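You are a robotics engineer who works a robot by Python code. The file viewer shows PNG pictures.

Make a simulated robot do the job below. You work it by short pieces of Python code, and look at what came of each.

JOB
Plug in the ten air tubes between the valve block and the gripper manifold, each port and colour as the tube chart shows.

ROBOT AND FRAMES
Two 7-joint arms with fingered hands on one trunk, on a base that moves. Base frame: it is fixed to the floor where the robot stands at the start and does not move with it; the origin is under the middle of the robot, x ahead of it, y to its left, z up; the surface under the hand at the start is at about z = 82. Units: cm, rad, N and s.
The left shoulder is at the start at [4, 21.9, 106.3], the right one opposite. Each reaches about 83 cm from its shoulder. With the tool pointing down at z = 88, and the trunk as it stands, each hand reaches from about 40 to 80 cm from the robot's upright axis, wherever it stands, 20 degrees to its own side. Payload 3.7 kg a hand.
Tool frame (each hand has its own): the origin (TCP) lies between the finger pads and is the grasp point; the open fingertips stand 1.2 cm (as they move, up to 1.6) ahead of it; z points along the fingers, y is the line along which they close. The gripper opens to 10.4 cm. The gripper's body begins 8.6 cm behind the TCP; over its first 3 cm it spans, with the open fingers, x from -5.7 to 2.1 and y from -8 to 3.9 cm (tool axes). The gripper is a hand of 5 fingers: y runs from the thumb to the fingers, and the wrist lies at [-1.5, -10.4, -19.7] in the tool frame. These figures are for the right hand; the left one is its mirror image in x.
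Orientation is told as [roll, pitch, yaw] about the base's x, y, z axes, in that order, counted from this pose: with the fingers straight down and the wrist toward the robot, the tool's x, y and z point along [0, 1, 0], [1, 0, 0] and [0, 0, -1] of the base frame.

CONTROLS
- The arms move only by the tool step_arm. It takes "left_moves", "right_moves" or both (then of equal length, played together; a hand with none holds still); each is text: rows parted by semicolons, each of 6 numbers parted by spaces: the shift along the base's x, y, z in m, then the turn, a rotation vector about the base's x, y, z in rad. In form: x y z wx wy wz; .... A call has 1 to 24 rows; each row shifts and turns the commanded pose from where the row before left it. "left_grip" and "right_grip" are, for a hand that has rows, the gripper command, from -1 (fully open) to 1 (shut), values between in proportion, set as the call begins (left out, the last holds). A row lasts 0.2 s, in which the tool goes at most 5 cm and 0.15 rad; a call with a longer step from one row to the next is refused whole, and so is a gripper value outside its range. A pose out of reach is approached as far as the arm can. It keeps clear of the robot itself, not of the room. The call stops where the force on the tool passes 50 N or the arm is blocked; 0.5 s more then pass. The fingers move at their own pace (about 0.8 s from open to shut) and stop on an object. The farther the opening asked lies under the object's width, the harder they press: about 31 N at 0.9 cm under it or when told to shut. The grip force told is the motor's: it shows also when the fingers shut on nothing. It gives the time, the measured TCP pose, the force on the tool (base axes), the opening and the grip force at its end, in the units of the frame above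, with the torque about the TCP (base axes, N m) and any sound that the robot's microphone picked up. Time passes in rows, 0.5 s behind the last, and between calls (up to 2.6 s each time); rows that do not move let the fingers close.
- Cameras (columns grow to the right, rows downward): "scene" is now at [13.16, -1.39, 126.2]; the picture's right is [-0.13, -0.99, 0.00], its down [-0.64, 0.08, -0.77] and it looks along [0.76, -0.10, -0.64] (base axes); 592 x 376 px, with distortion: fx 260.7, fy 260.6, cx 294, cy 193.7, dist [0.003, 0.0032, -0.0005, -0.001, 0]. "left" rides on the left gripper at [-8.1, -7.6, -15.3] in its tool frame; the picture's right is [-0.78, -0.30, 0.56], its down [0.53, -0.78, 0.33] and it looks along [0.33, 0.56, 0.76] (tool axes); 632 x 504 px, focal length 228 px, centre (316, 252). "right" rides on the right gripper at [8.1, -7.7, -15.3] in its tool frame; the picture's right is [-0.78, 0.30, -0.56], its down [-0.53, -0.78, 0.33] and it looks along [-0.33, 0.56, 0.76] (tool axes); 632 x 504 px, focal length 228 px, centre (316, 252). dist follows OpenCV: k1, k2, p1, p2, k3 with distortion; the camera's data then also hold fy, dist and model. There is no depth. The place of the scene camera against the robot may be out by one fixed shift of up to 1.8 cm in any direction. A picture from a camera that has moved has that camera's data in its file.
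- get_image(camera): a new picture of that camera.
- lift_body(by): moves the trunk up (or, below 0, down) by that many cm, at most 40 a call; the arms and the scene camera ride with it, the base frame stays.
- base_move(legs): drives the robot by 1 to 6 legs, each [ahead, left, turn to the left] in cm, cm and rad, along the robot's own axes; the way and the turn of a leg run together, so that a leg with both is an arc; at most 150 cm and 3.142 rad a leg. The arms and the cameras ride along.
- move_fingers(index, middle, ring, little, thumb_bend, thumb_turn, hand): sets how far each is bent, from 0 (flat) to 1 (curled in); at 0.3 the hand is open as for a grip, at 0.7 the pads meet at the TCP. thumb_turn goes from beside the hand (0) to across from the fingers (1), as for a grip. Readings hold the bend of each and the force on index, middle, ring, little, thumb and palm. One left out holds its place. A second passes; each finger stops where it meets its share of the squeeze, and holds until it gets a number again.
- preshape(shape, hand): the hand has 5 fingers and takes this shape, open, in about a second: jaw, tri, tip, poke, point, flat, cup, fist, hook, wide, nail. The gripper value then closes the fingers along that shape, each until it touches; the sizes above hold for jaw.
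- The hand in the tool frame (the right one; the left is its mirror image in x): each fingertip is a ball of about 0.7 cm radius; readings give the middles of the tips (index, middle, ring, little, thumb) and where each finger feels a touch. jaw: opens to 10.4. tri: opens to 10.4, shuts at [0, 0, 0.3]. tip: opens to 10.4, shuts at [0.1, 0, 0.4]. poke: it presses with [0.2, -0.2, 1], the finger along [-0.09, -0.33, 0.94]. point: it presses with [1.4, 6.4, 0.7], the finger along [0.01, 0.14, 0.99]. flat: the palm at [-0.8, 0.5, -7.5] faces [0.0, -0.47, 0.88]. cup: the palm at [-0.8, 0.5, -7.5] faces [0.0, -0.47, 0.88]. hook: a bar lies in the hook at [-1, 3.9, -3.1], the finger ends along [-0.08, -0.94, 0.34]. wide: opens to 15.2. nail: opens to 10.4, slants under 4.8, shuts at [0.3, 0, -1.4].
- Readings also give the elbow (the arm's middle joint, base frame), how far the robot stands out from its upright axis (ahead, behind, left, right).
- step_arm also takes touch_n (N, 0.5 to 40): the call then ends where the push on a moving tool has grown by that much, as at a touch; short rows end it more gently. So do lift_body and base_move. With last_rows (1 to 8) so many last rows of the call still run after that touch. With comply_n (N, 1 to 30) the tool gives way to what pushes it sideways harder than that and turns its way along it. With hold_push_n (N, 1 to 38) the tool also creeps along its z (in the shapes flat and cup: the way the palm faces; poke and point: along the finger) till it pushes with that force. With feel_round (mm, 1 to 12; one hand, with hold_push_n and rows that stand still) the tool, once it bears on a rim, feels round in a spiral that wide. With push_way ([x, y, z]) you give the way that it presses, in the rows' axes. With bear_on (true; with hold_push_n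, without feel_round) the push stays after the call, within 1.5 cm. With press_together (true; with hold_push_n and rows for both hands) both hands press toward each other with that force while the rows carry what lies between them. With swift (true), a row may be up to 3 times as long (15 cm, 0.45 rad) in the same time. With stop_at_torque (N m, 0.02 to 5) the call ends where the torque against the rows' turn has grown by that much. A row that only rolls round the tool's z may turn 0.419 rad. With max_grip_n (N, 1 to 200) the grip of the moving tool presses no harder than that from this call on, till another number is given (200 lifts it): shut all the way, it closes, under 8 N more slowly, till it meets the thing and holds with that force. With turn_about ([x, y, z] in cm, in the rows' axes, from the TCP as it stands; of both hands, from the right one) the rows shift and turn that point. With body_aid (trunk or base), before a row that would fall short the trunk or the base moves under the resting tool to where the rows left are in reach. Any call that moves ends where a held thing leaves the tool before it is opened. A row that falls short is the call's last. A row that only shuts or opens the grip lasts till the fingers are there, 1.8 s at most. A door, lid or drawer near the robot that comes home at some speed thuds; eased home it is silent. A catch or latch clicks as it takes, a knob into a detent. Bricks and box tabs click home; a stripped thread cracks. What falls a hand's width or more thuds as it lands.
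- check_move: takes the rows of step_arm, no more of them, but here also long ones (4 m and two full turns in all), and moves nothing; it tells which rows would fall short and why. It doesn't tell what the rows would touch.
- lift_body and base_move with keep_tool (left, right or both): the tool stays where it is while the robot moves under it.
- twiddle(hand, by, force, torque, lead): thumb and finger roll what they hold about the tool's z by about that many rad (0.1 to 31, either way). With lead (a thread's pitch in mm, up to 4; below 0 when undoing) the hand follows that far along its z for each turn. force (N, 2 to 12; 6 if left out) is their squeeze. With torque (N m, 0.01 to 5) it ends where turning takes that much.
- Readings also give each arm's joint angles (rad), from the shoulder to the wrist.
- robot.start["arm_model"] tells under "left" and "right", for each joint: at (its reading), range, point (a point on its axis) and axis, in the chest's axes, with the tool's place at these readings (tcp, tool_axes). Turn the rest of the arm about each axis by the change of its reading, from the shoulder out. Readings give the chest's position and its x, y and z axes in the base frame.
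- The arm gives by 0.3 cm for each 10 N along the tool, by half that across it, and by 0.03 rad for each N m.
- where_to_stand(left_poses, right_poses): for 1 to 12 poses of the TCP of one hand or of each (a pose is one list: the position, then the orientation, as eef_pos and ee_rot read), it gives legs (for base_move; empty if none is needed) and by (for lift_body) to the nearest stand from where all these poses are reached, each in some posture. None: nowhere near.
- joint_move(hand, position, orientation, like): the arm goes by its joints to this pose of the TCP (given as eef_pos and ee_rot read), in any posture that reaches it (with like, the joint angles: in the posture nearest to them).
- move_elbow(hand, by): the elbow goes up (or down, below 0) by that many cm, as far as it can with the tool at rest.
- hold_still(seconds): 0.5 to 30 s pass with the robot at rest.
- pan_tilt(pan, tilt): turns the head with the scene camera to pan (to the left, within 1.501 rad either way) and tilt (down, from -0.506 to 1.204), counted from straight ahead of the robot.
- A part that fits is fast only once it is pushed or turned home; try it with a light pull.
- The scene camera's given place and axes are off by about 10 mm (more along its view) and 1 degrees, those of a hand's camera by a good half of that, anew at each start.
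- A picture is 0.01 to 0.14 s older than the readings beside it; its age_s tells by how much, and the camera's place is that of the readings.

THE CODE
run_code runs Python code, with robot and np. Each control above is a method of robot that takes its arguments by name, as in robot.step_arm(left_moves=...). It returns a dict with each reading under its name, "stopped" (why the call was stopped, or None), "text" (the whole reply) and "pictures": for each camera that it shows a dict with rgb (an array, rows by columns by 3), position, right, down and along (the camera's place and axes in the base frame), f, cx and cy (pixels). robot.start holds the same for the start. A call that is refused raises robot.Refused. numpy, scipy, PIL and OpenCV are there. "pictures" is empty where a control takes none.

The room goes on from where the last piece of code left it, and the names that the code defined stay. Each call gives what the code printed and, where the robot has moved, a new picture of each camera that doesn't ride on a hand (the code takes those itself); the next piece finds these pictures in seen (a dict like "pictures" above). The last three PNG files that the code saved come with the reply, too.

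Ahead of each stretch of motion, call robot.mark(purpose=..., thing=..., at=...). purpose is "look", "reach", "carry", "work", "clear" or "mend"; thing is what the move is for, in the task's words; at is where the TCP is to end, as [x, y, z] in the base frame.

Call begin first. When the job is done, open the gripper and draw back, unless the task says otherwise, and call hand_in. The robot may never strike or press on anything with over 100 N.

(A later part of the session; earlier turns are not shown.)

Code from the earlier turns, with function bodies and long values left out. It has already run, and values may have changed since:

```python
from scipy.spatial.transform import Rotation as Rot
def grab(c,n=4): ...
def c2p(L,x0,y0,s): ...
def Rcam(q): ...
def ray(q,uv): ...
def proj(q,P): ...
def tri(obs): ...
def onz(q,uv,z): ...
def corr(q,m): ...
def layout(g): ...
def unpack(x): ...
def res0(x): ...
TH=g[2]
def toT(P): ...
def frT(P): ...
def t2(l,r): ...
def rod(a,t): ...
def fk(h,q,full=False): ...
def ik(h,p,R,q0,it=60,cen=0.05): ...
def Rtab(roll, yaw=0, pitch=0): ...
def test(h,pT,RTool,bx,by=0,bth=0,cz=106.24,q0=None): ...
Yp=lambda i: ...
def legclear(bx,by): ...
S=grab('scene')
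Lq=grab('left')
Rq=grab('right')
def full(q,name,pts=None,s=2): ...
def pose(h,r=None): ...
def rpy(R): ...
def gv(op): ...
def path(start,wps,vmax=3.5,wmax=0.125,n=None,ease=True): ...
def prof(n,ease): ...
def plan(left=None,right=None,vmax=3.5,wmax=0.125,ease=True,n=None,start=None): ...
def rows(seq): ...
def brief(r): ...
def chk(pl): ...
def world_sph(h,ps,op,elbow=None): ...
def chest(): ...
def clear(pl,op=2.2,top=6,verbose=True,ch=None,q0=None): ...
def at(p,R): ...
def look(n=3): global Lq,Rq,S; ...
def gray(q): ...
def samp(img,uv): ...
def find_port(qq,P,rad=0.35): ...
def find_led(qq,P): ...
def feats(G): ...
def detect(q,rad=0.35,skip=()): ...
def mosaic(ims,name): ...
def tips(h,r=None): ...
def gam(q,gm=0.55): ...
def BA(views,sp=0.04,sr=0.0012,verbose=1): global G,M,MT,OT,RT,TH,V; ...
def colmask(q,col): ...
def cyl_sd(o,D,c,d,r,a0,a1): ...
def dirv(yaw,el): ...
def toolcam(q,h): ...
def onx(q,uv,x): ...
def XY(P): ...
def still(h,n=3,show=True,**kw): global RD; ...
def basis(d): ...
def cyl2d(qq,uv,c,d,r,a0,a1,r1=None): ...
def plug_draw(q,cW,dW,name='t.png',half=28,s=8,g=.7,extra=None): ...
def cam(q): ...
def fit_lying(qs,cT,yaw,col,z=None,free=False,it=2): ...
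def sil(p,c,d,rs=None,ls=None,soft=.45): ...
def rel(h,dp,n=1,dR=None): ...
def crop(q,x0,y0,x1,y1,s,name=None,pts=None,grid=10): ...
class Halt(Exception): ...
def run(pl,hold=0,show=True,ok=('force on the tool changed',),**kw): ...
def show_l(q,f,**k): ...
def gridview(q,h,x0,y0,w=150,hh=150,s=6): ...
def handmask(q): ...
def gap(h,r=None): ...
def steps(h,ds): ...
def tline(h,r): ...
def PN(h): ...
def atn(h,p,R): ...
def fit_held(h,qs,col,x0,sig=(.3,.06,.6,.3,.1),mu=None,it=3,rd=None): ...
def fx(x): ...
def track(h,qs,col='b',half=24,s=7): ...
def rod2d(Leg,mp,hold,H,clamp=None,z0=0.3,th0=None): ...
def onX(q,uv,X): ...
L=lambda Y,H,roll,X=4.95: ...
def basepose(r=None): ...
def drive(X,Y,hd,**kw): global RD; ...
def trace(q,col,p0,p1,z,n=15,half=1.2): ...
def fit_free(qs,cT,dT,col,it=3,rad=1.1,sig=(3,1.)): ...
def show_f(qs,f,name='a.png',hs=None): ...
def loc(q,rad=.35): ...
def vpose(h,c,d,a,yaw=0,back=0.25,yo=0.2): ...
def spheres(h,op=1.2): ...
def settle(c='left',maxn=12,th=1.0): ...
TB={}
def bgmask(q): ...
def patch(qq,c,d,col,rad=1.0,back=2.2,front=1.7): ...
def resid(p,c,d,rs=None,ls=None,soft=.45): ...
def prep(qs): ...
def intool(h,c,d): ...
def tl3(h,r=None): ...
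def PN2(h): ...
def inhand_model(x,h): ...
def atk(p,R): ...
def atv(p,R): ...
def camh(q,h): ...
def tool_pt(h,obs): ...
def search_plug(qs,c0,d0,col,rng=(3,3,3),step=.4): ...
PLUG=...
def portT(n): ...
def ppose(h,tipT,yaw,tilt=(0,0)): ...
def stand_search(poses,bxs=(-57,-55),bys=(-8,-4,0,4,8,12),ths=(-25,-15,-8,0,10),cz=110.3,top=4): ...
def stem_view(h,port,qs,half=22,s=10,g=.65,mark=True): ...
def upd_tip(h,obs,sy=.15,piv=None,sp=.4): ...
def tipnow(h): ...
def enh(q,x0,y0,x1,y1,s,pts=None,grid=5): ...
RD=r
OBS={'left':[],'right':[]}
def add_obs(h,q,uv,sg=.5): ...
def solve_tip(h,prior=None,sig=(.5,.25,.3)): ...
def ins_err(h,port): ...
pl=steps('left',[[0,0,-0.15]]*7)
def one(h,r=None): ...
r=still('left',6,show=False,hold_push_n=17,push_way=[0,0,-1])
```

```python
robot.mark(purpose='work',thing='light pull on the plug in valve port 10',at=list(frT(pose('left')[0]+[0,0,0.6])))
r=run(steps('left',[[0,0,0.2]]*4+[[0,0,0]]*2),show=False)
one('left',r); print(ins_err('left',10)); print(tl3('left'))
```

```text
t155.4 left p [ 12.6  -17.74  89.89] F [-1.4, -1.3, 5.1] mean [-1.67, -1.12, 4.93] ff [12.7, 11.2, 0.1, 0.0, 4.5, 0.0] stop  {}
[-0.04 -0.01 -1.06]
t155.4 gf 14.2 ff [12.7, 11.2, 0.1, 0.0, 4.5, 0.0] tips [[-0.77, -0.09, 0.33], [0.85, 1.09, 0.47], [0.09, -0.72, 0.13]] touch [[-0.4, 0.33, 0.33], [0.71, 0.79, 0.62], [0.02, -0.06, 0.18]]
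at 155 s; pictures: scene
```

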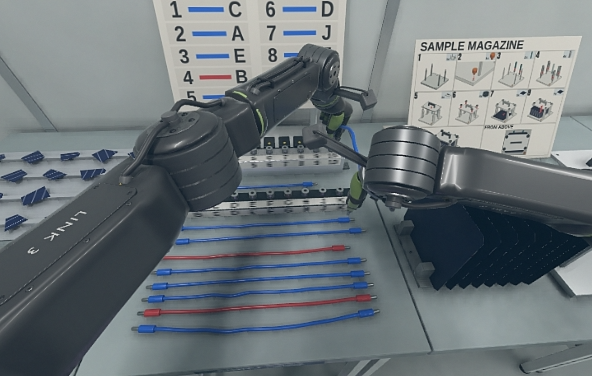

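```python
r=run(steps('left',[[0,0,0.23]]*3+[[0,0,0]]*2),show=False)
one('left',r); print(ins_err('left',10)); print(tl3('left'))
look(3); prep([S,Lq,Rq])
enh(Rq,258,104,298,144,20,grid=5).save('b.png')
```

```text
t156.5 left p [ 12.58 -17.74  89.91] F [-3.2, -0.9, -3.4] mean [-2.3, -0.76, -3.76] ff [10.5, 9.0, 0.0, 0.0, 3.8, 0.0] stop  {}
[-0.07 -0.   -1.04]
t156.5 gf 10.8 ff [10.5, 9.0, 0.0, 0.0, 3.8, 0.0] tips [[-0.84, 0.02, 0.34], [0.87, 1.17, 0.57], [-0.03, -0.59, 0.19]] touch [[-0.33, 0.42, 0.37], [0.61, 0.91, 0.58], [-0.04, 0.01, 0.2]]
at 157 s; pictures: scene, b.png
```

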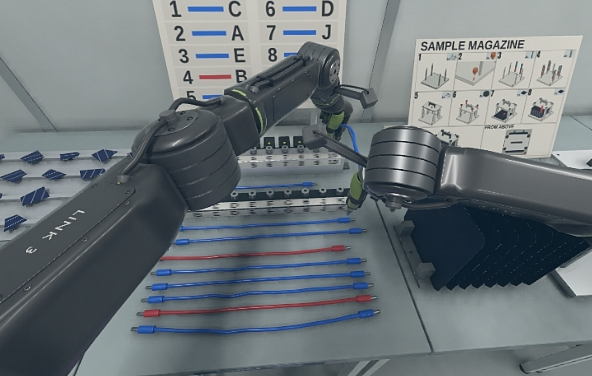

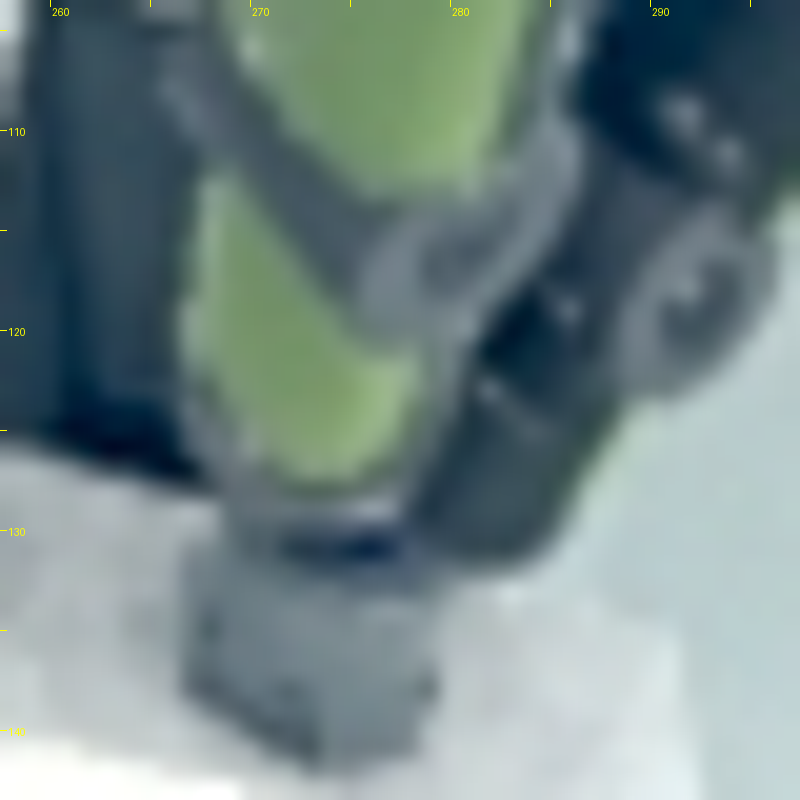

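```python
p0,R0=pose('left')
V1=(np.array([-7.,13,93.5]),Rtab(0,-30))
pl=plan(left=[(p0+[0,0.3,2.2],R0),(p0+[-1,6,6.5],Rtab(2,-38)),(np.array([3.,4,99]),Rtab(0,-32)),V1])
clear(pl,op=4,top=4); chk(pl)
PH=portT('H')
for yaw in (-30,-45,-60):
    pR=ppose('right',PH+[0,0,1.5],yaw)
    pl2=plan(left=[V1],right=[pR],start={'left':V1,'right':pR}) if False else None
print(gv(4.0), gv(3.0))
print(type(pl), pl.keys() if hasattr(pl,'keys') else '')
```

```text
rows 14 [((0.4, 'itip', 0), ('l', 'vports')), ((0.7, 'itip', 0), ('l', 'sol')), ((1.6, 'itip', 0), ('l', 'valve')), ((2.0, 'fa3/cam', 0), 'LR')] LR (2.0, 'fa3/cam', 0) {'left': array([0.  , 0.19]), 'right': array([0.  , 0.44])}
0.23076923076923084 0.42307692307692313
<class 'dict'> dict_keys(['left'])
at 157 s; pictures: scene
```

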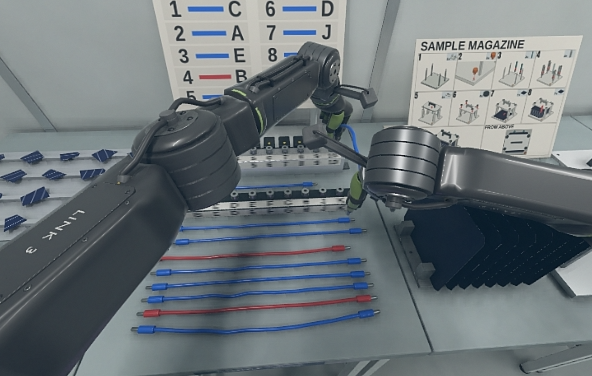

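```python
def pre(pl,n):
    out={}
    for h,v in pl.items():
        out[h]=v
    return out
print(type(pl['left']), len(pl['left']), type(pl['left'][0]))
print(pl['left'][0])
```

```text
<class 'list'> 15 <class 'tuple'>
(array([ 12.58, -17.74,  89.91]), array([[ 0.67,  0.74, -0.01],
       [ 0.74, -0.67,  0.11],
       [ 0.07, -0.08, -0.99]]))
at 157 s; pictures: none, as the robot has not moved
```

```python
def wait_first(pl,n):
    return {h:[v[0]]*n+list(v) for h,v in pl.items()}
robot.mark(purpose='clear',thing='blue tube plug in valve port 10',at=list(frT(V1[0])))
r=run(wait_first(pl,2),hold=1,left_grip=gv(4.0),show=False)
one('left',r); one('right',r); print(r['left_shape'], tl3('right'))
look(3); prep([S,Lq,Rq])
full(Lq,'a.png',s=2); full(Rq,'b.png',s=2)
stem_view('right','H',[S,Lq,Rq],half=22,s=10)
```

```text
t162.0 left p [-6.85 12.96 93.78] F [-0.7, -1.1, -0.7] mean None ff [0.0, 0.0, 0.0, 0.0, 0.1, 0.0] stop  {}
t162.0 right p [ -9.67 -17.65  91.8 ] F [0.8, -0.6, -0.8] mean None ff [3.4, 7.1, 0.0, 0.0, 6.6, 0.0] stop  {}
tri t162.0 gf 8.3 ff [3.4, 7.1, 0.0, 0.0, 6.6, 0.0] tips [[0.82, 0.24, 0.25], [-0.81, 0.67, 0.41], [0.15, -0.86, 0.21]] touch [[0.73, 0.15, 0.44], [-0.43, 0.41, 0.57], [0.15, -0.47, 0.29]]
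at 162 s; pictures: scene, b.png, a.png
```

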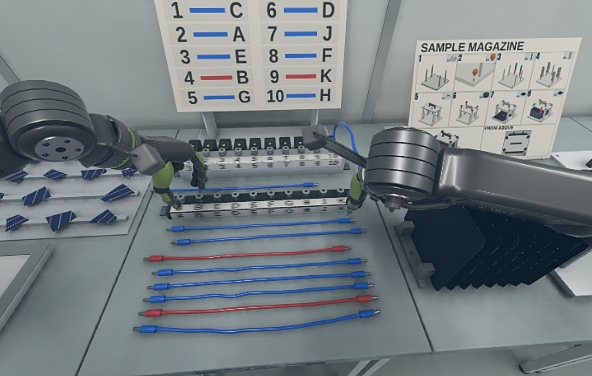

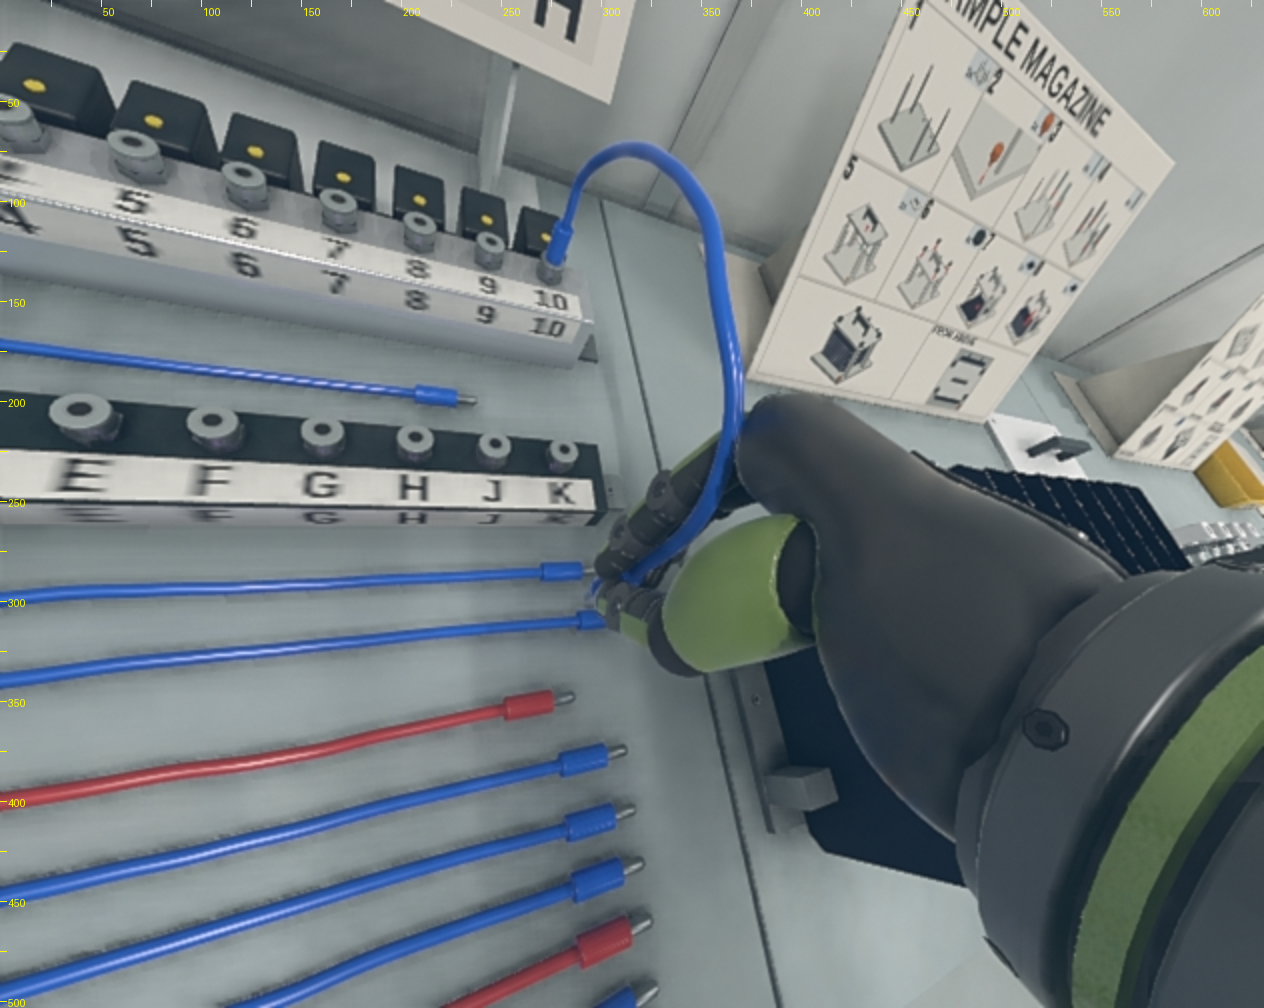

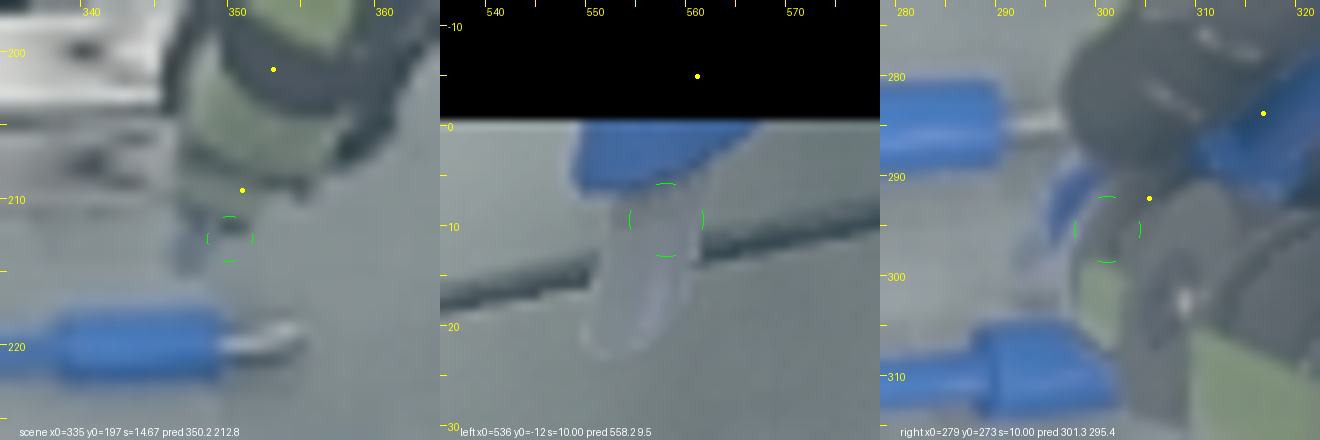

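```python
mosaic([enh(S,338,203,358,223,22),enh(Lq,540,0,570,30,15),enh(Rq,284,282,310,308,17)],'a.png')
full(Lq,'b.png',s=2)
```

```text
at 162 s; pictures: a.png, b.png
```

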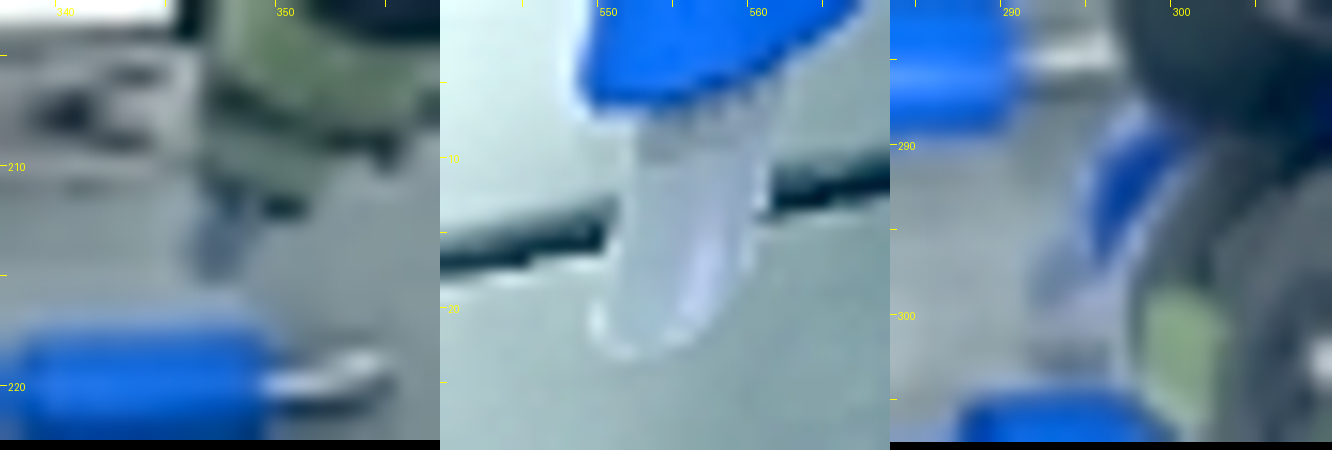

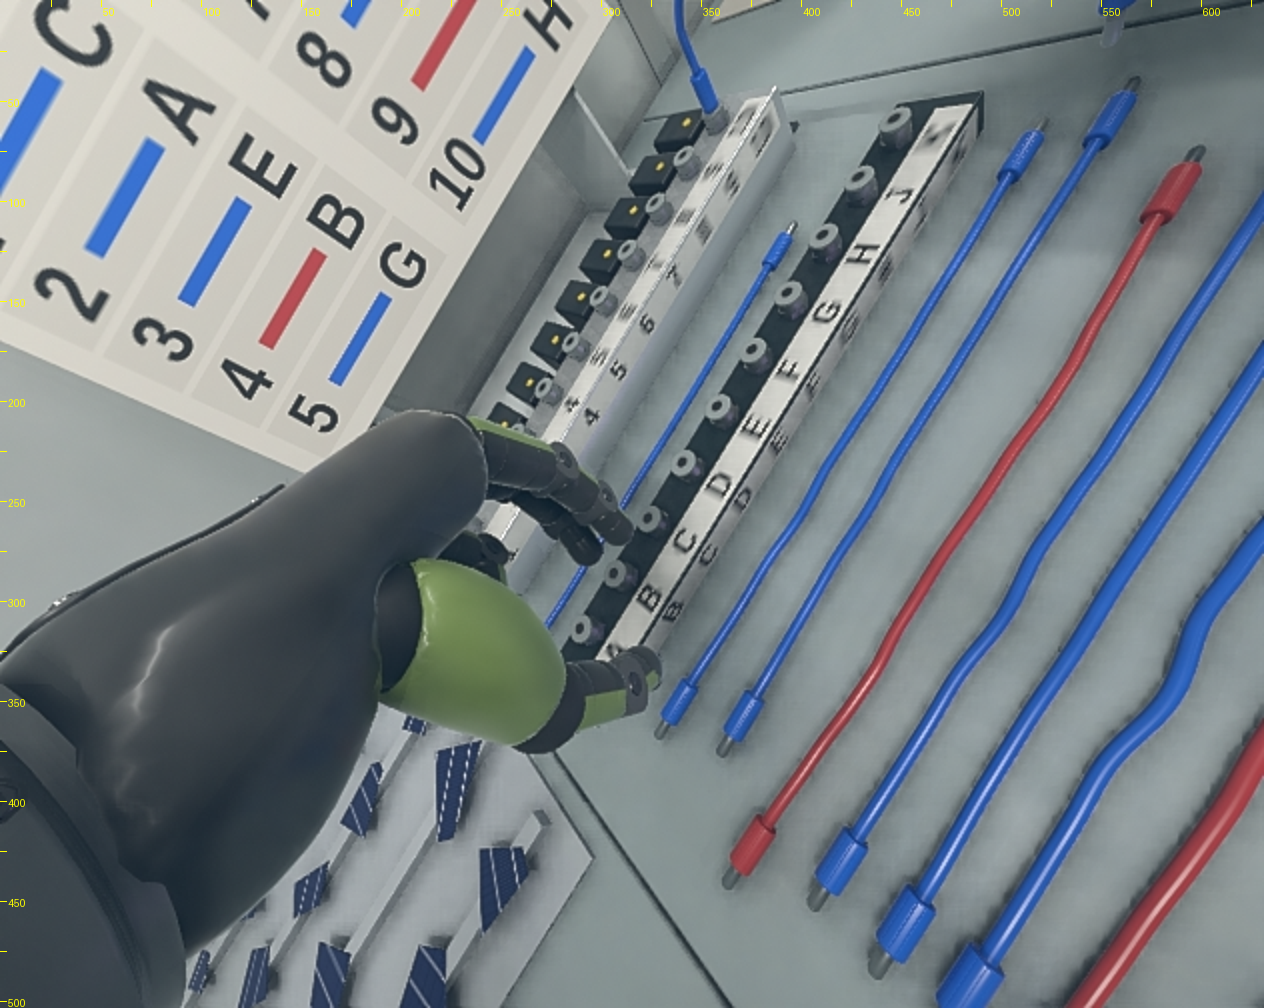

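```python
OBS['right']=[]
add_obs('right',S,(347.3,213.9),0.5); add_obs('right',Lq,(554.6,18.3),0.8); add_obs('right',Rq,(295,297.8),0.8)
PLUG['right']['piv']=np.array([0.13,0.16,0.4])
solve_tip('right',sig=(1.5,1.5,1.5))
print(PLUG['right'])
print(tool_pt('right',[(S,(347.3,213.9)),(Lq,(554.6,18.3)),(Rq,(295,297.8))]))
stem_view('right','H',[S,Lq,Rq],half=22,s=10)
```

```text
right tip [-0.05 -0.24  3.15] sd [0.07 0.07 0.08] d [-0.07 -0.14  0.99] res [ 0.   0.1  0.4  0.1 -0.2 -0.7  0.3 -0.2  0.2] | world [ -9.65 -17.12  88.68]
{'tip': array([-0.05, -0.24,  3.15]), 'd': array([-0.07, -0.14,  0.99]), 'piv': array([0.13, 0.16, 0.4 ])}
(array([-0.05, -0.26,  3.13]), array([0. , 0.6, 0.5]))
at 162 s; pictures: a.png
```

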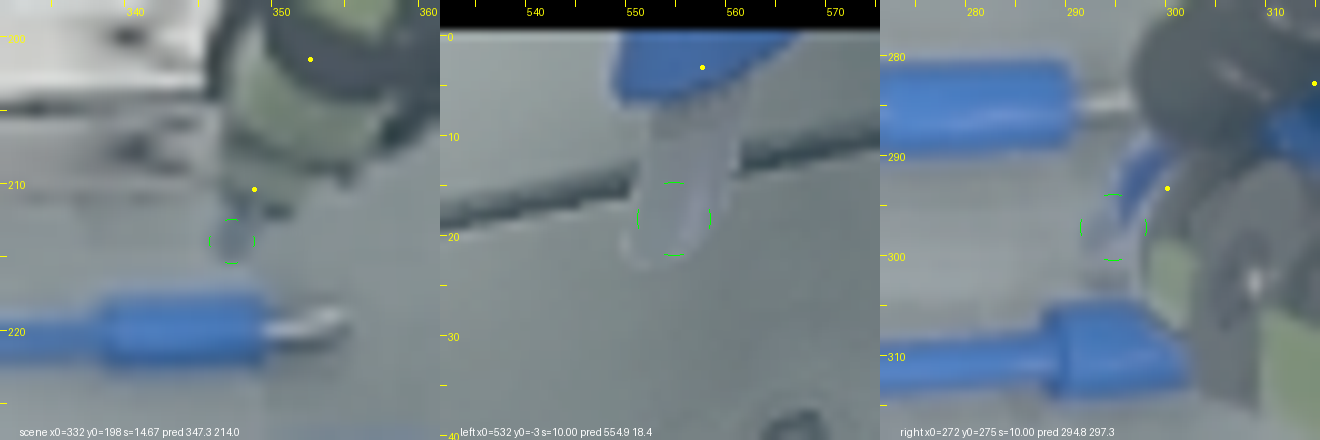

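```python
pR=ppose('right',PH+[0,0,1.0],-45)
pm=ppose('right',PH+[-2,-1.5,2.6],-42)
pl=plan(right=[pm,pR])
o=clear(pl,top=4); chk(pl); print(rpy(pR[1]))
robot.mark(purpose='carry',thing='blue tube plug to manifold port H',at=list(frT(pR[0])))
r=run(pl,hold=1,show=False); one('right',r); print(tl3('right'))
look(3); prep([S,Lq,Rq])
stem_view('right','H',[S,Lq,Rq],half=22,s=10); print(ins_err('right','H'))
```

```text
rows 5 [((2.7, 'ttip', 5), ('r', 'mports')), ((4.1, 'ttip', 5), ('r', 'man')), ((5.5, 'lmcp', 0), ('r', 'stack')), ((5.6, 'imcp/cam', 5), 'LR')] LR (5.6, 'imcp/cam', 5) {'left': array([0.  , 0.35]), 'right': array([0.  , 0.37])}
[  3.82  -8.22 -45.27]
t164.3 right p [ -0.34 -10.22  89.97] F [-0.6, 1.3, -0.2] mean None ff [5.3, 11.5, 0.1, 0.0, 7.1, 0.0] stop  {}
t164.3 gf 8.2 ff [5.3, 11.5, 0.1, 0.0, 7.1, 0.0] tips [[0.91, 0.18, 0.43], [-0.92, 0.38, 0.38], [0.52, -0.85, 0.16]] touch [[0.71, 0.35, 0.69], [-0.47, 0.4, 0.53], [0.35, -0.22, 0.31]]
[-0.07 -0.26  1.04]
at 164 s; pictures: scene, a.png
```

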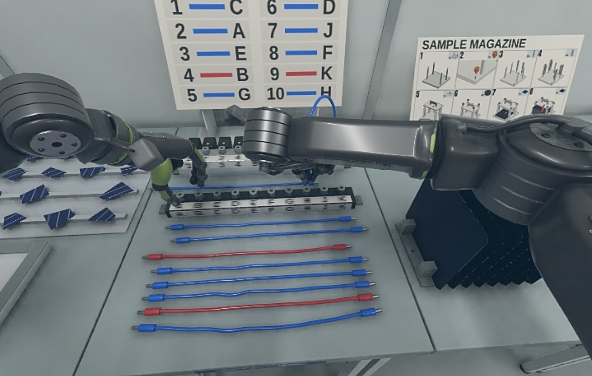

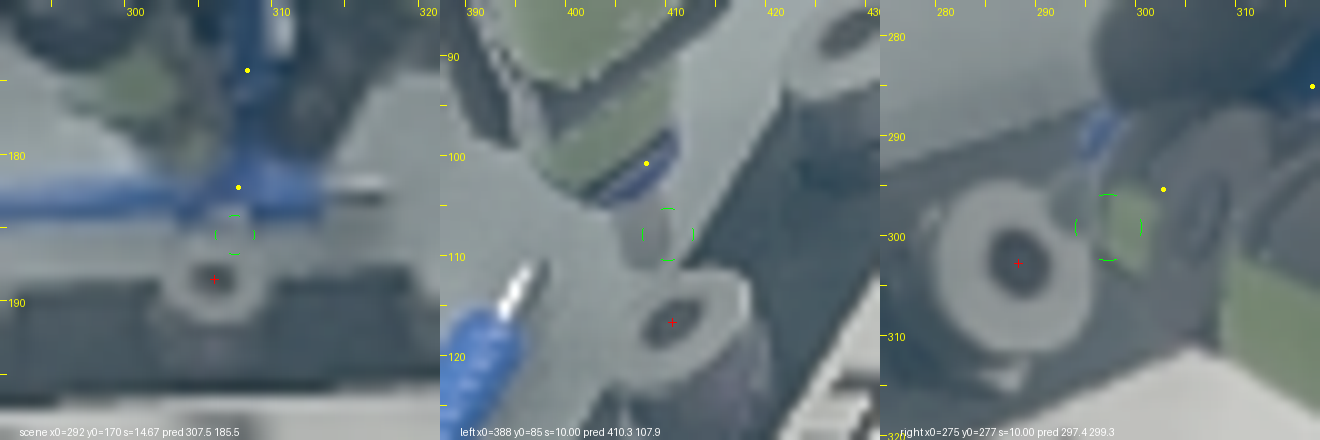

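```python
mosaic([enh(S,297,174,317,194,22),enh(Lq,394,94,422,122,16),enh(Rq,280,284,308,312,16)],'a.png')
```

```text
at 164 s; pictures: a.png
```

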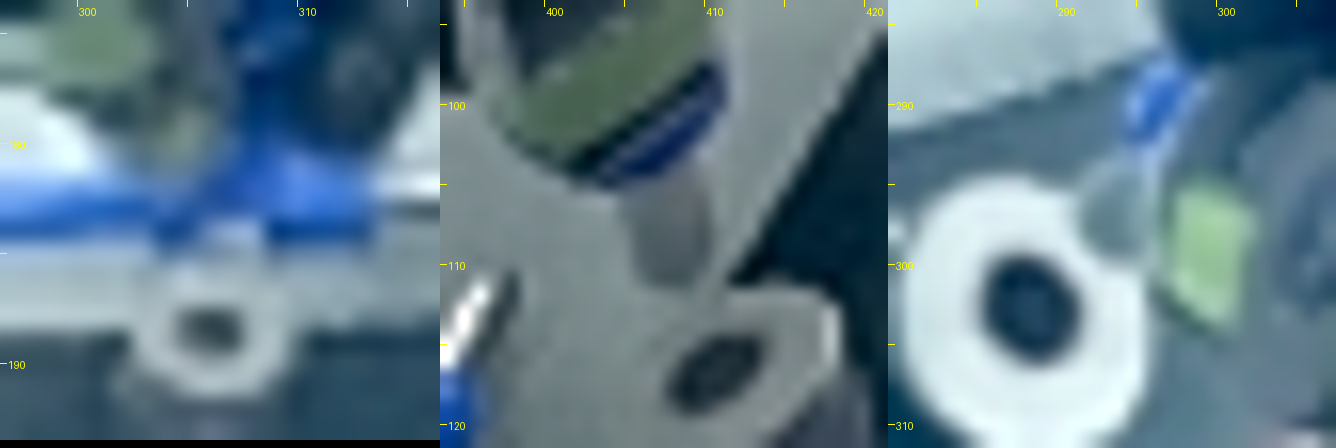

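```python
OBS['right']=[]
add_obs('right',Lq,(408.1,108.7),0.4); add_obs('right',Rq,(294.5,297.0),0.4); add_obs('right',S,(307.1,185.4),0.8)
PLUG['right']['piv']=np.array([0.1,0.28,0.45])
solve_tip('right',sig=(0.6,0.6,0.3))
print(PLUG['right'], ins_err('right','H'))
```

```text
right tip [ 0.2  -0.11  3.28] sd [0.04 0.06 0.1 ] d [ 0.03 -0.14  0.99] res [-0.4  1.1  1.1 -0.1 -0.1 -0.6  0.4  0.2  0.4] | world [  0.21 -10.18  86.73]
{'tip': array([ 0.2 , -0.11,  3.28]), 'd': array([ 0.03, -0.14,  0.99]), 'piv': array([0.1 , 0.28, 0.45])} [ 0.21 -0.18  0.95]
at 164 s; pictures: none, as the robot has not moved
```

```python
def enter(h,port,yaw,z0=0.6,zend=-0.45,touch=3.5,show=True):
    P=portT(port)
    pA=ppose(h,P+[0,0,z0],yaw)
    r=run(plan(**{h:[pA]},n=2),show=False)
    e=ins_err(h,port); print('aligned',e)
    n=int(np.ceil((e[2]-0.1-zend)/0.25))
    pl=steps(h,[[-e[0],-e[1],-0.1]]+[[0,0,-(e[2]-0.1-zend)/n]]*n)
    r=run(pl,touch_n=touch,show=False)
    one(h,r); print('err',ins_err(h,port)); print(tl3(h))
    return r
robot.mark(purpose='work',thing='blue tube plug into manifold port H',at=list(frT(ppose('right',PH+[0,0,-1.0],-45)[0])))
r=enter('right','H',-45)
look(3); prep([S,Lq,Rq])
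stem_view('right','H',[S,Lq,Rq],half=22,s=10)
```

```text
aligned [-0.06  0.08  0.58]
t166.6 right p [-0.17 -9.77 88.72] F [-1.6, 1.4, 2.3] mean None ff [3.2, 7.5, 0.0, 0.0, 9.4, 0.0] stop  {}
err [ 0.13  0.05 -0.33]
t166.6 gf 11.8 ff [3.2, 7.5, 0.0, 0.0, 9.4, 0.0] tips [[0.91, 0.18, 0.43], [-0.82, 0.35, 0.28], [0.4, -0.69, 0.2]] touch [[0.62, 0.2, 0.23], [-0.47, 0.51, 0.18], [0.29, -0.19, 0.29]]
at 167 s; pictures: scene, a.png
```

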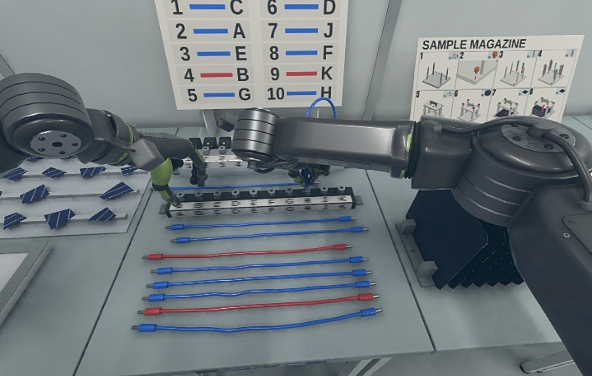

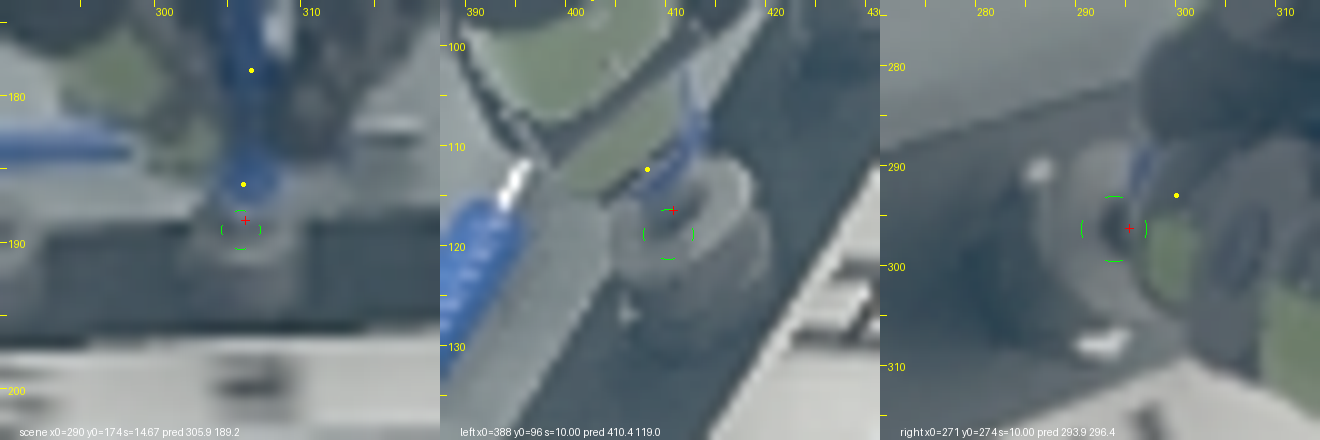

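```python
r=still('right',6,show=False,hold_push_n=16,push_way=[0,0,-1])
one('right',r); print(ins_err('right','H')); print(tl3('right'))
look(3); prep([S,Lq,Rq])
stem_view('right','H',[S,Lq,Rq],half=22,s=10,mark=False)
```

```text
t168.1 right p [-0.21 -9.77 87.79] F [-3.7, 2.1, 9.1] mean [-2.13, 2.18, 8.52] ff [3.4, 9.9, 0.0, 0.1, 12.3, 0.1] stop  {'heard': 'snap'}
[ 0.09  0.06 -1.26]
t168.1 gf 12.2 ff [3.4, 9.9, 0.0, 0.1, 12.3, 0.1] tips [[0.99, 0.1, 0.39], [-0.85, 0.12, 0.18], [0.4, -0.69, 0.2]] touch [[0.68, 0.1, 0.22], [-0.47, 0.5, 0.09], [0.37, -0.19, 0.39]]
at 168 s; pictures: scene, a.png
```

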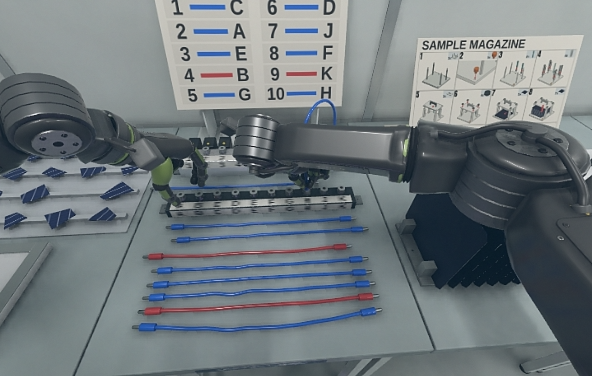

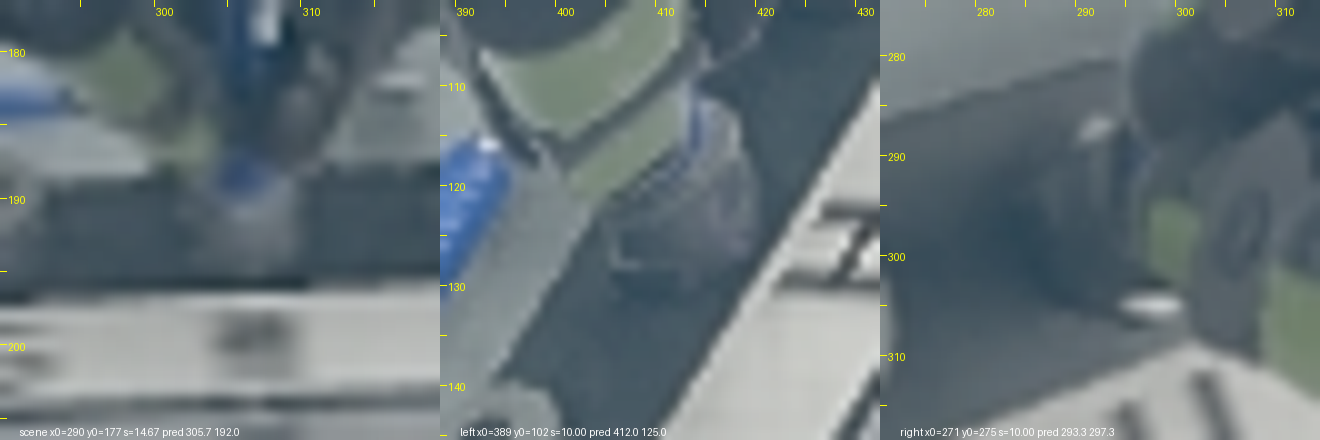

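```python
robot.mark(purpose='work',thing='light pull on the plug in manifold port H',at=list(frT(pose('right')[0]+[0,0,0.5])))
r=run(steps('right',[[0,0,0.25]]*4+[[0,0,0]]*2),show=False)
one('right',r); print(ins_err('right','H')); print(tl3('right'))
look(3); prep([S,Lq,Rq])
stem_view('right','H',[S,Lq,Rq],half=22,s=10,mark=False)
full(Rq,'b.png',s=2); full(Lq,'c.png',s=2)
```

```text
t169.4 right p [-0.2  -9.76 88.03] F [-1.1, 1.1, -7.1] mean [-1.96, 1.66, -6.55] ff [5.6, 13.0, 0.1, 0.0, 10.8, 0.0] stop  {}
[ 0.07  0.07 -1.02]
t169.4 gf 11.4 ff [5.6, 13.0, 0.1, 0.0, 10.8, 0.0] tips [[0.86, 0.21, 0.37], [-0.9, 0.09, 0.34], [0.4, -0.69, 0.2]] touch [[0.81, 0.16, 0.07], [-0.39, 0.5, 0.04], [0.41, -0.22, 0.29]]
at 169 s; pictures: scene, a.png, b.png, c.png
```

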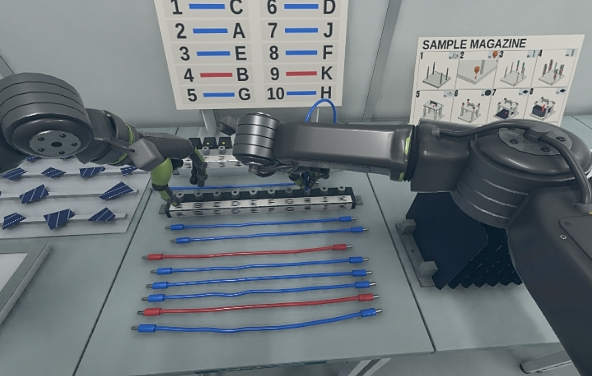

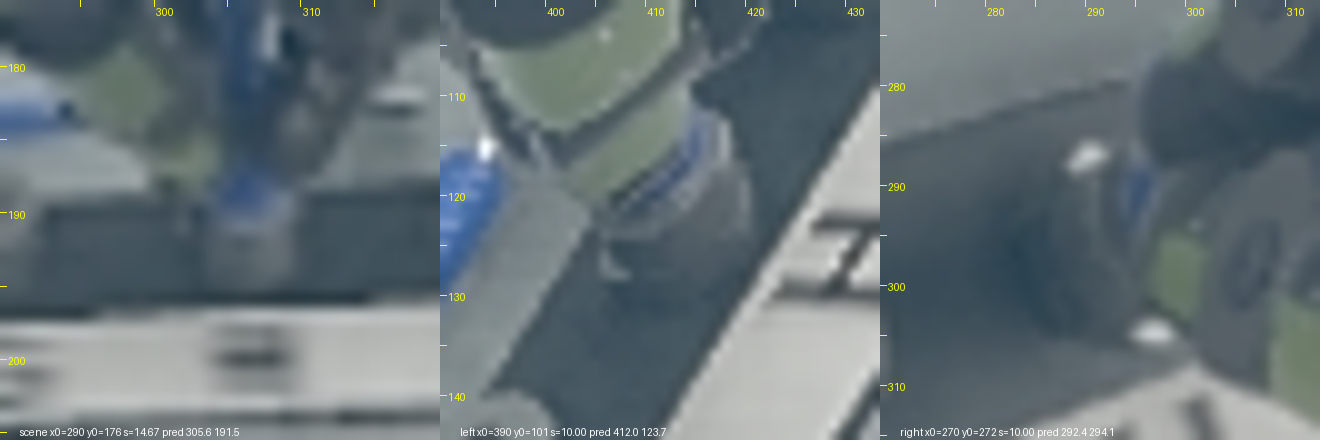

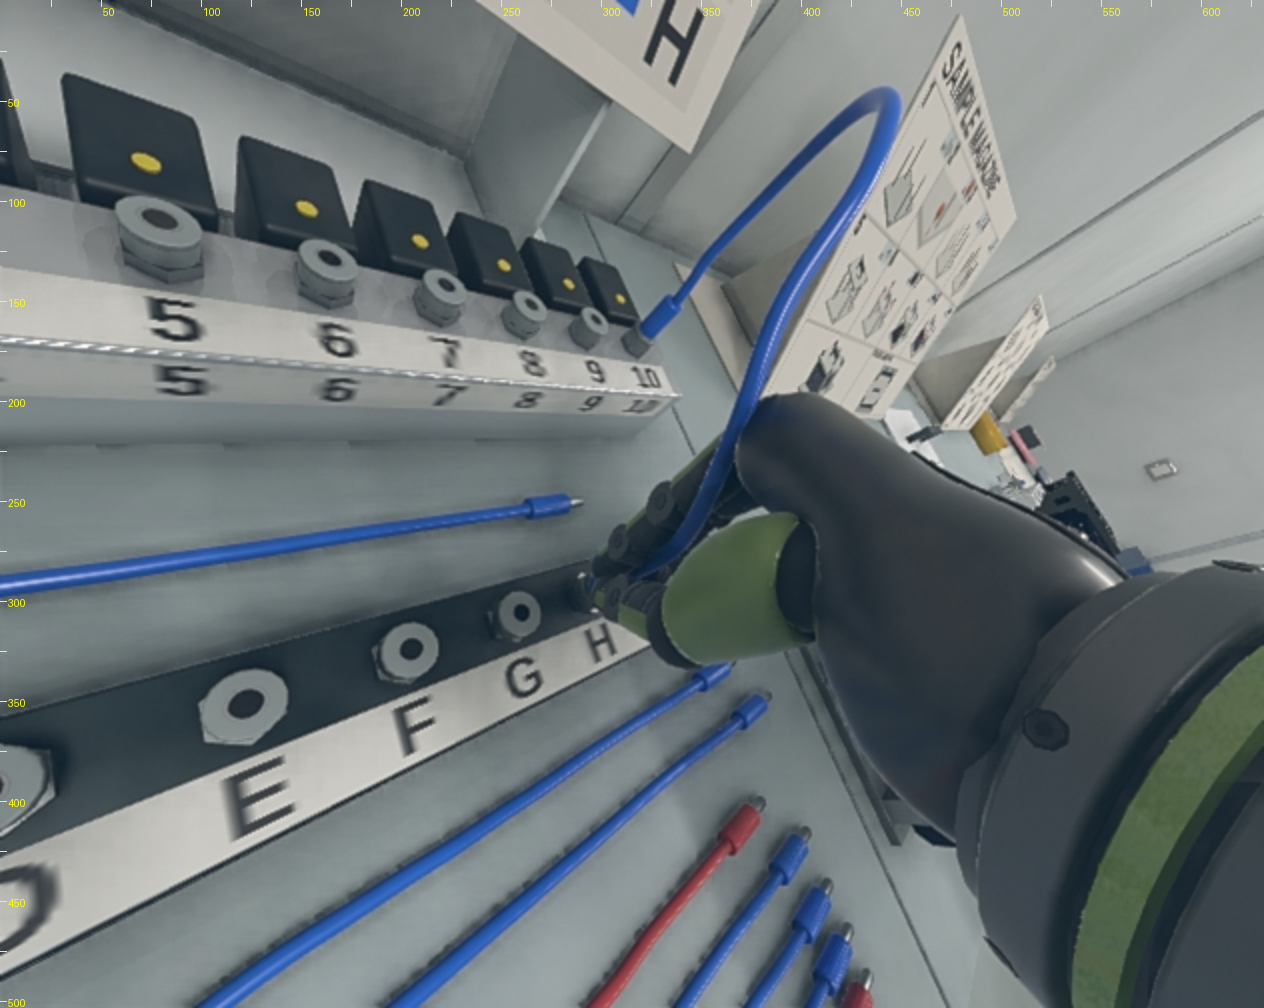

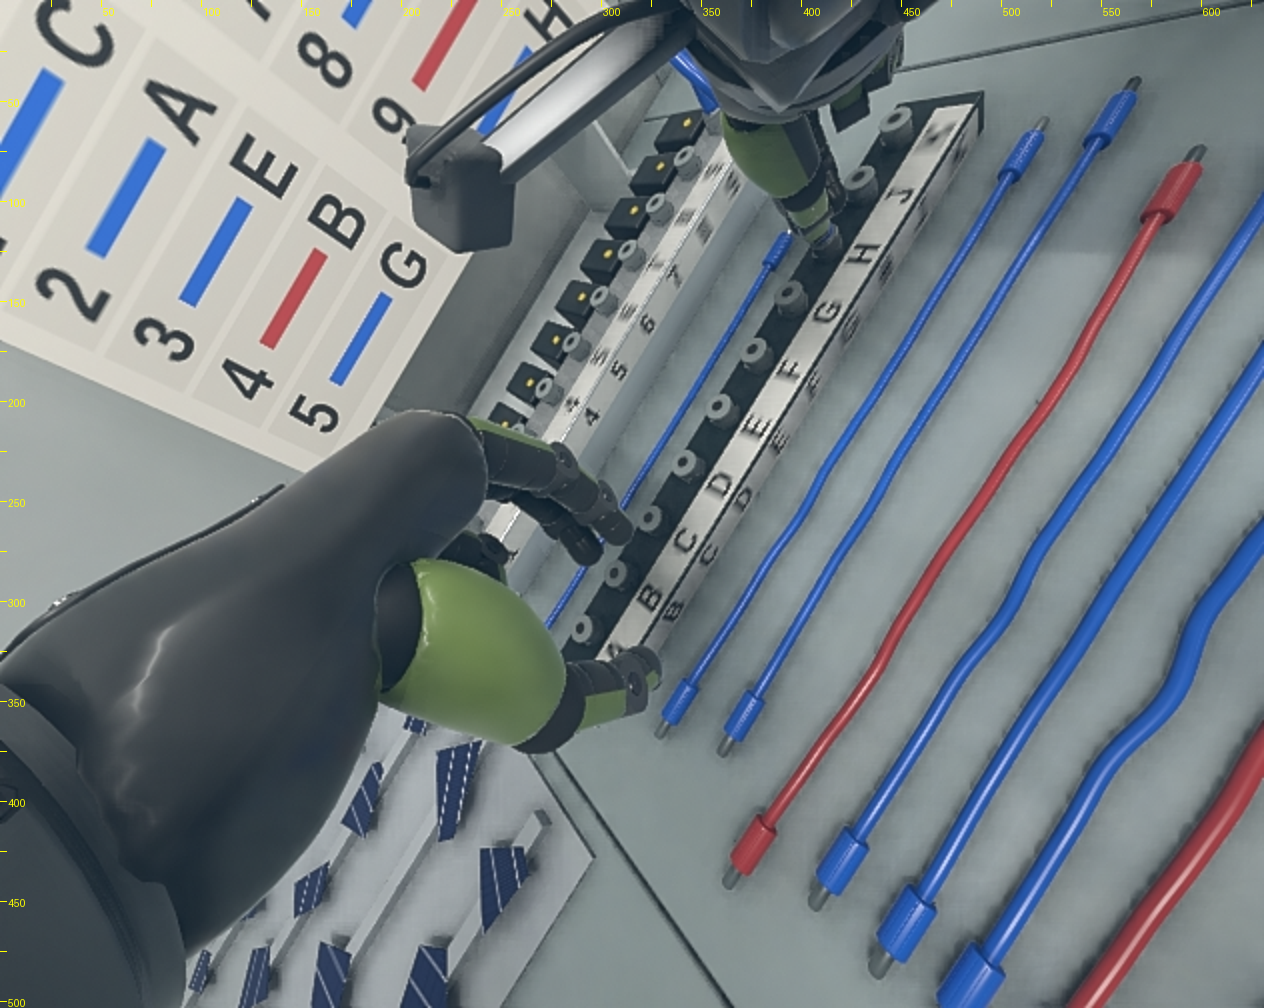

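```python
import time
print(basepose(), RD['chest position'])
print(TB[8].keys(), [ (k,type(v)) for k,v in TB[8].items()])
print(TB[8]['T'] if not isinstance(TB[8]['T'],dict) else TB[8]['T'].keys())
t0=time.time()
pn=atn('right',[-26.5,-3,82.4],Rtab(0))
print(pn)
print(test('right',pn[0],pn[1],-66,2,-8,110.3), time.time()-t0)
print(test('right',pn[0],pn[1],-54.5,-2.9,-10,110.3), time.time()-t0)
print(test.__doc__, stand_search.__doc__)
import dis
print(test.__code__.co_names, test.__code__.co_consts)
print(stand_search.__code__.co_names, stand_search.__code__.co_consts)
```

```text
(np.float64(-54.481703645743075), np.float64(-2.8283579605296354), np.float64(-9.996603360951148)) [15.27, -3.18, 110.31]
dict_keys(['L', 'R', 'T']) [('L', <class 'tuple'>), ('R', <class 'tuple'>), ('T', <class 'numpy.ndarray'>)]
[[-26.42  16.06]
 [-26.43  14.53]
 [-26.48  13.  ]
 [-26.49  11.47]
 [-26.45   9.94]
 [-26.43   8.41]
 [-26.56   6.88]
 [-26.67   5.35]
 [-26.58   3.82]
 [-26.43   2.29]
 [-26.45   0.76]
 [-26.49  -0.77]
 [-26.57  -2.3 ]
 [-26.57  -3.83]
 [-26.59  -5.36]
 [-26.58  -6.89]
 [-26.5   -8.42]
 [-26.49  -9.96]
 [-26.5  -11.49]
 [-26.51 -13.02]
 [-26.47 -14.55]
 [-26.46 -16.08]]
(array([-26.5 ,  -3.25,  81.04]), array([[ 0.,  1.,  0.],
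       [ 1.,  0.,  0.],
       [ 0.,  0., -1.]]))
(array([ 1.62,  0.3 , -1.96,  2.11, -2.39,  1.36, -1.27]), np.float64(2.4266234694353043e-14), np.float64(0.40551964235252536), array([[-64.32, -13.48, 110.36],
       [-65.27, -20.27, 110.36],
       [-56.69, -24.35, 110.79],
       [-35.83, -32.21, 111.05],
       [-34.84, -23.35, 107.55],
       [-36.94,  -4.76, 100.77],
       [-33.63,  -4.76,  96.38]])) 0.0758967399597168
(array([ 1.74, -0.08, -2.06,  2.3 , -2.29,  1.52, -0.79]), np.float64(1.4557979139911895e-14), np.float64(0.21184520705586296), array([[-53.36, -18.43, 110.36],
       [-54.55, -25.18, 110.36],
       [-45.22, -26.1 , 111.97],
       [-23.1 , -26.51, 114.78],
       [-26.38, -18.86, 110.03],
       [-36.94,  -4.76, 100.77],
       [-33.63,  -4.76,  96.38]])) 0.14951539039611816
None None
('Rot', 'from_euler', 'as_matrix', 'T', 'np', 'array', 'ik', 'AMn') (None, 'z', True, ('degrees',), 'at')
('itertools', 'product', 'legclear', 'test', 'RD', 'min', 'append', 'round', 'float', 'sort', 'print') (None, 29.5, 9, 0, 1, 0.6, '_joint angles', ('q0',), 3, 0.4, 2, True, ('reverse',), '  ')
at 169 s; pictures: none, as the robot has not moved
```

```python
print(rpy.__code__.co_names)
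def toEE(pR):
    p,R=pR
    Rz=Rot.from_euler('z',TH).as_matrix()
    RW=Rz@R
    e=Rot.from_matrix(RW@R0_.T).as_euler('xyz')
    return [float(x) for x in list(frT(p))+list(e)]
print(toEE(pose('right')), RD['right_eef_pos'], RD['right_ee_rot'])
Lnom=lambda port,yaw:(portT(port)+[0,0,1.5],Rtab(3,yaw))
for X,vp,mp in [(-26.5,8,'F'),(-24,9,'K'),(-21.5,7,'J'),(-19,6,'D'),(-16.5,5,'G'),(-13.6,4,'B')]:
    w=robot.where_to_stand(left_poses=[toEE(Lnom(vp,-35))],right_poses=[toEE(atn('right',[X,-3,82.4],Rtab(0))),toEE((portT(mp)+[0,0,2],Rtab(3,-45)))])
    print(X,vp,mp,{k:v for k,v in w.items() if k in('legs','by')}, w['text'][:200].replace('\n',' | '))
```

```text
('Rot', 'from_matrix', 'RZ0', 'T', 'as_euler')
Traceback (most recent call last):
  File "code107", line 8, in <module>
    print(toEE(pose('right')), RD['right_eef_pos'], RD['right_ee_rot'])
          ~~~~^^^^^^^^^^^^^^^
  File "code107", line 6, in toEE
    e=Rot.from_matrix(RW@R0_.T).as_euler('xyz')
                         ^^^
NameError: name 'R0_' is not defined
at 169 s; pictures: none, as the robot has not moved
```

```python
def toEE(pR):
    p,R=pR
    RW=Rot.from_euler('z',TH).as_matrix()@R
    e=Rot.from_matrix(RW@Rtab(0).T).as_euler('xyz')
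    return [float(x) for x in list(frT(p))+list(e)]
print(np.round(toEE(pose('right')),3), RD['right_eef_pos'], RD['right_ee_rot'])
Lnom=lambda port,yaw:(portT(port)+[0,0,1.5],Rtab(3,yaw))
for X,vp,mp in [(-26.5,8,'F'),(-24,9,'K'),(-21.5,7,'J'),(-19,6,'D'),(-16.5,5,'G'),(-13.6,4,'B')]:
    w=robot.where_to_stand(left_poses=[toEE(Lnom(vp,-35))],right_poses=[toEE(atn('right',[X,-3,82.4],Rtab(0))),toEE((portT(mp)+[0,0,2],Rtab(3,-45)))])
    print(X,vp,mp,{k:v for k,v in w.items() if k in('legs','by')}, w['text'][:200].replace('\n',' | '))
```

```text
[70.05 -2.76 88.03 -0.04 -0.13 -0.64] [70.05, -2.76, 88.03] [-0.038, -0.129, -0.639]
-26.5 8 F {'legs': [[0.0, 7.5, 0.0], [0.0, 0.0, -0.262]], 'by': 0.0} legs: [[0.0, 7.5, 0.0], [0.0, 0.0, -0.262]] | by: 0.0
-24 9 K {'legs': [[0.0, 7.5, 0.0], [0.0, 0.0, -0.524]], 'by': 0.0} legs: [[0.0, 7.5, 0.0], [0.0, 0.0, -0.524]] | by: 0.0
-21.5 7 J {'legs': [[0.0, 0.0, -0.262]], 'by': 0.0} legs: [[0.0, 0.0, -0.262]] | by: 0.0
-19 6 D {'legs': [[0.0, 7.5, 0.0]], 'by': 0.0} legs: [[0.0, 7.5, 0.0]] | by: 0.0
-16.5 5 G {'legs': [[0.0, 7.5, 0.0], [0.0, 0.0, -0.262]], 'by': 0.0} legs: [[0.0, 7.5, 0.0], [0.0, 0.0, -0.262]] | by: 0.0
-13.6 4 B {'legs': [[-7.5, 37.5, 0.0], [0.0, 0.0, -0.524]], 'by': 0.0} legs: [[-7.5, 37.5, 0.0], [0.0, 0.0, -0.524]] | by: 0.0
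at 169 s; pictures: scene
```

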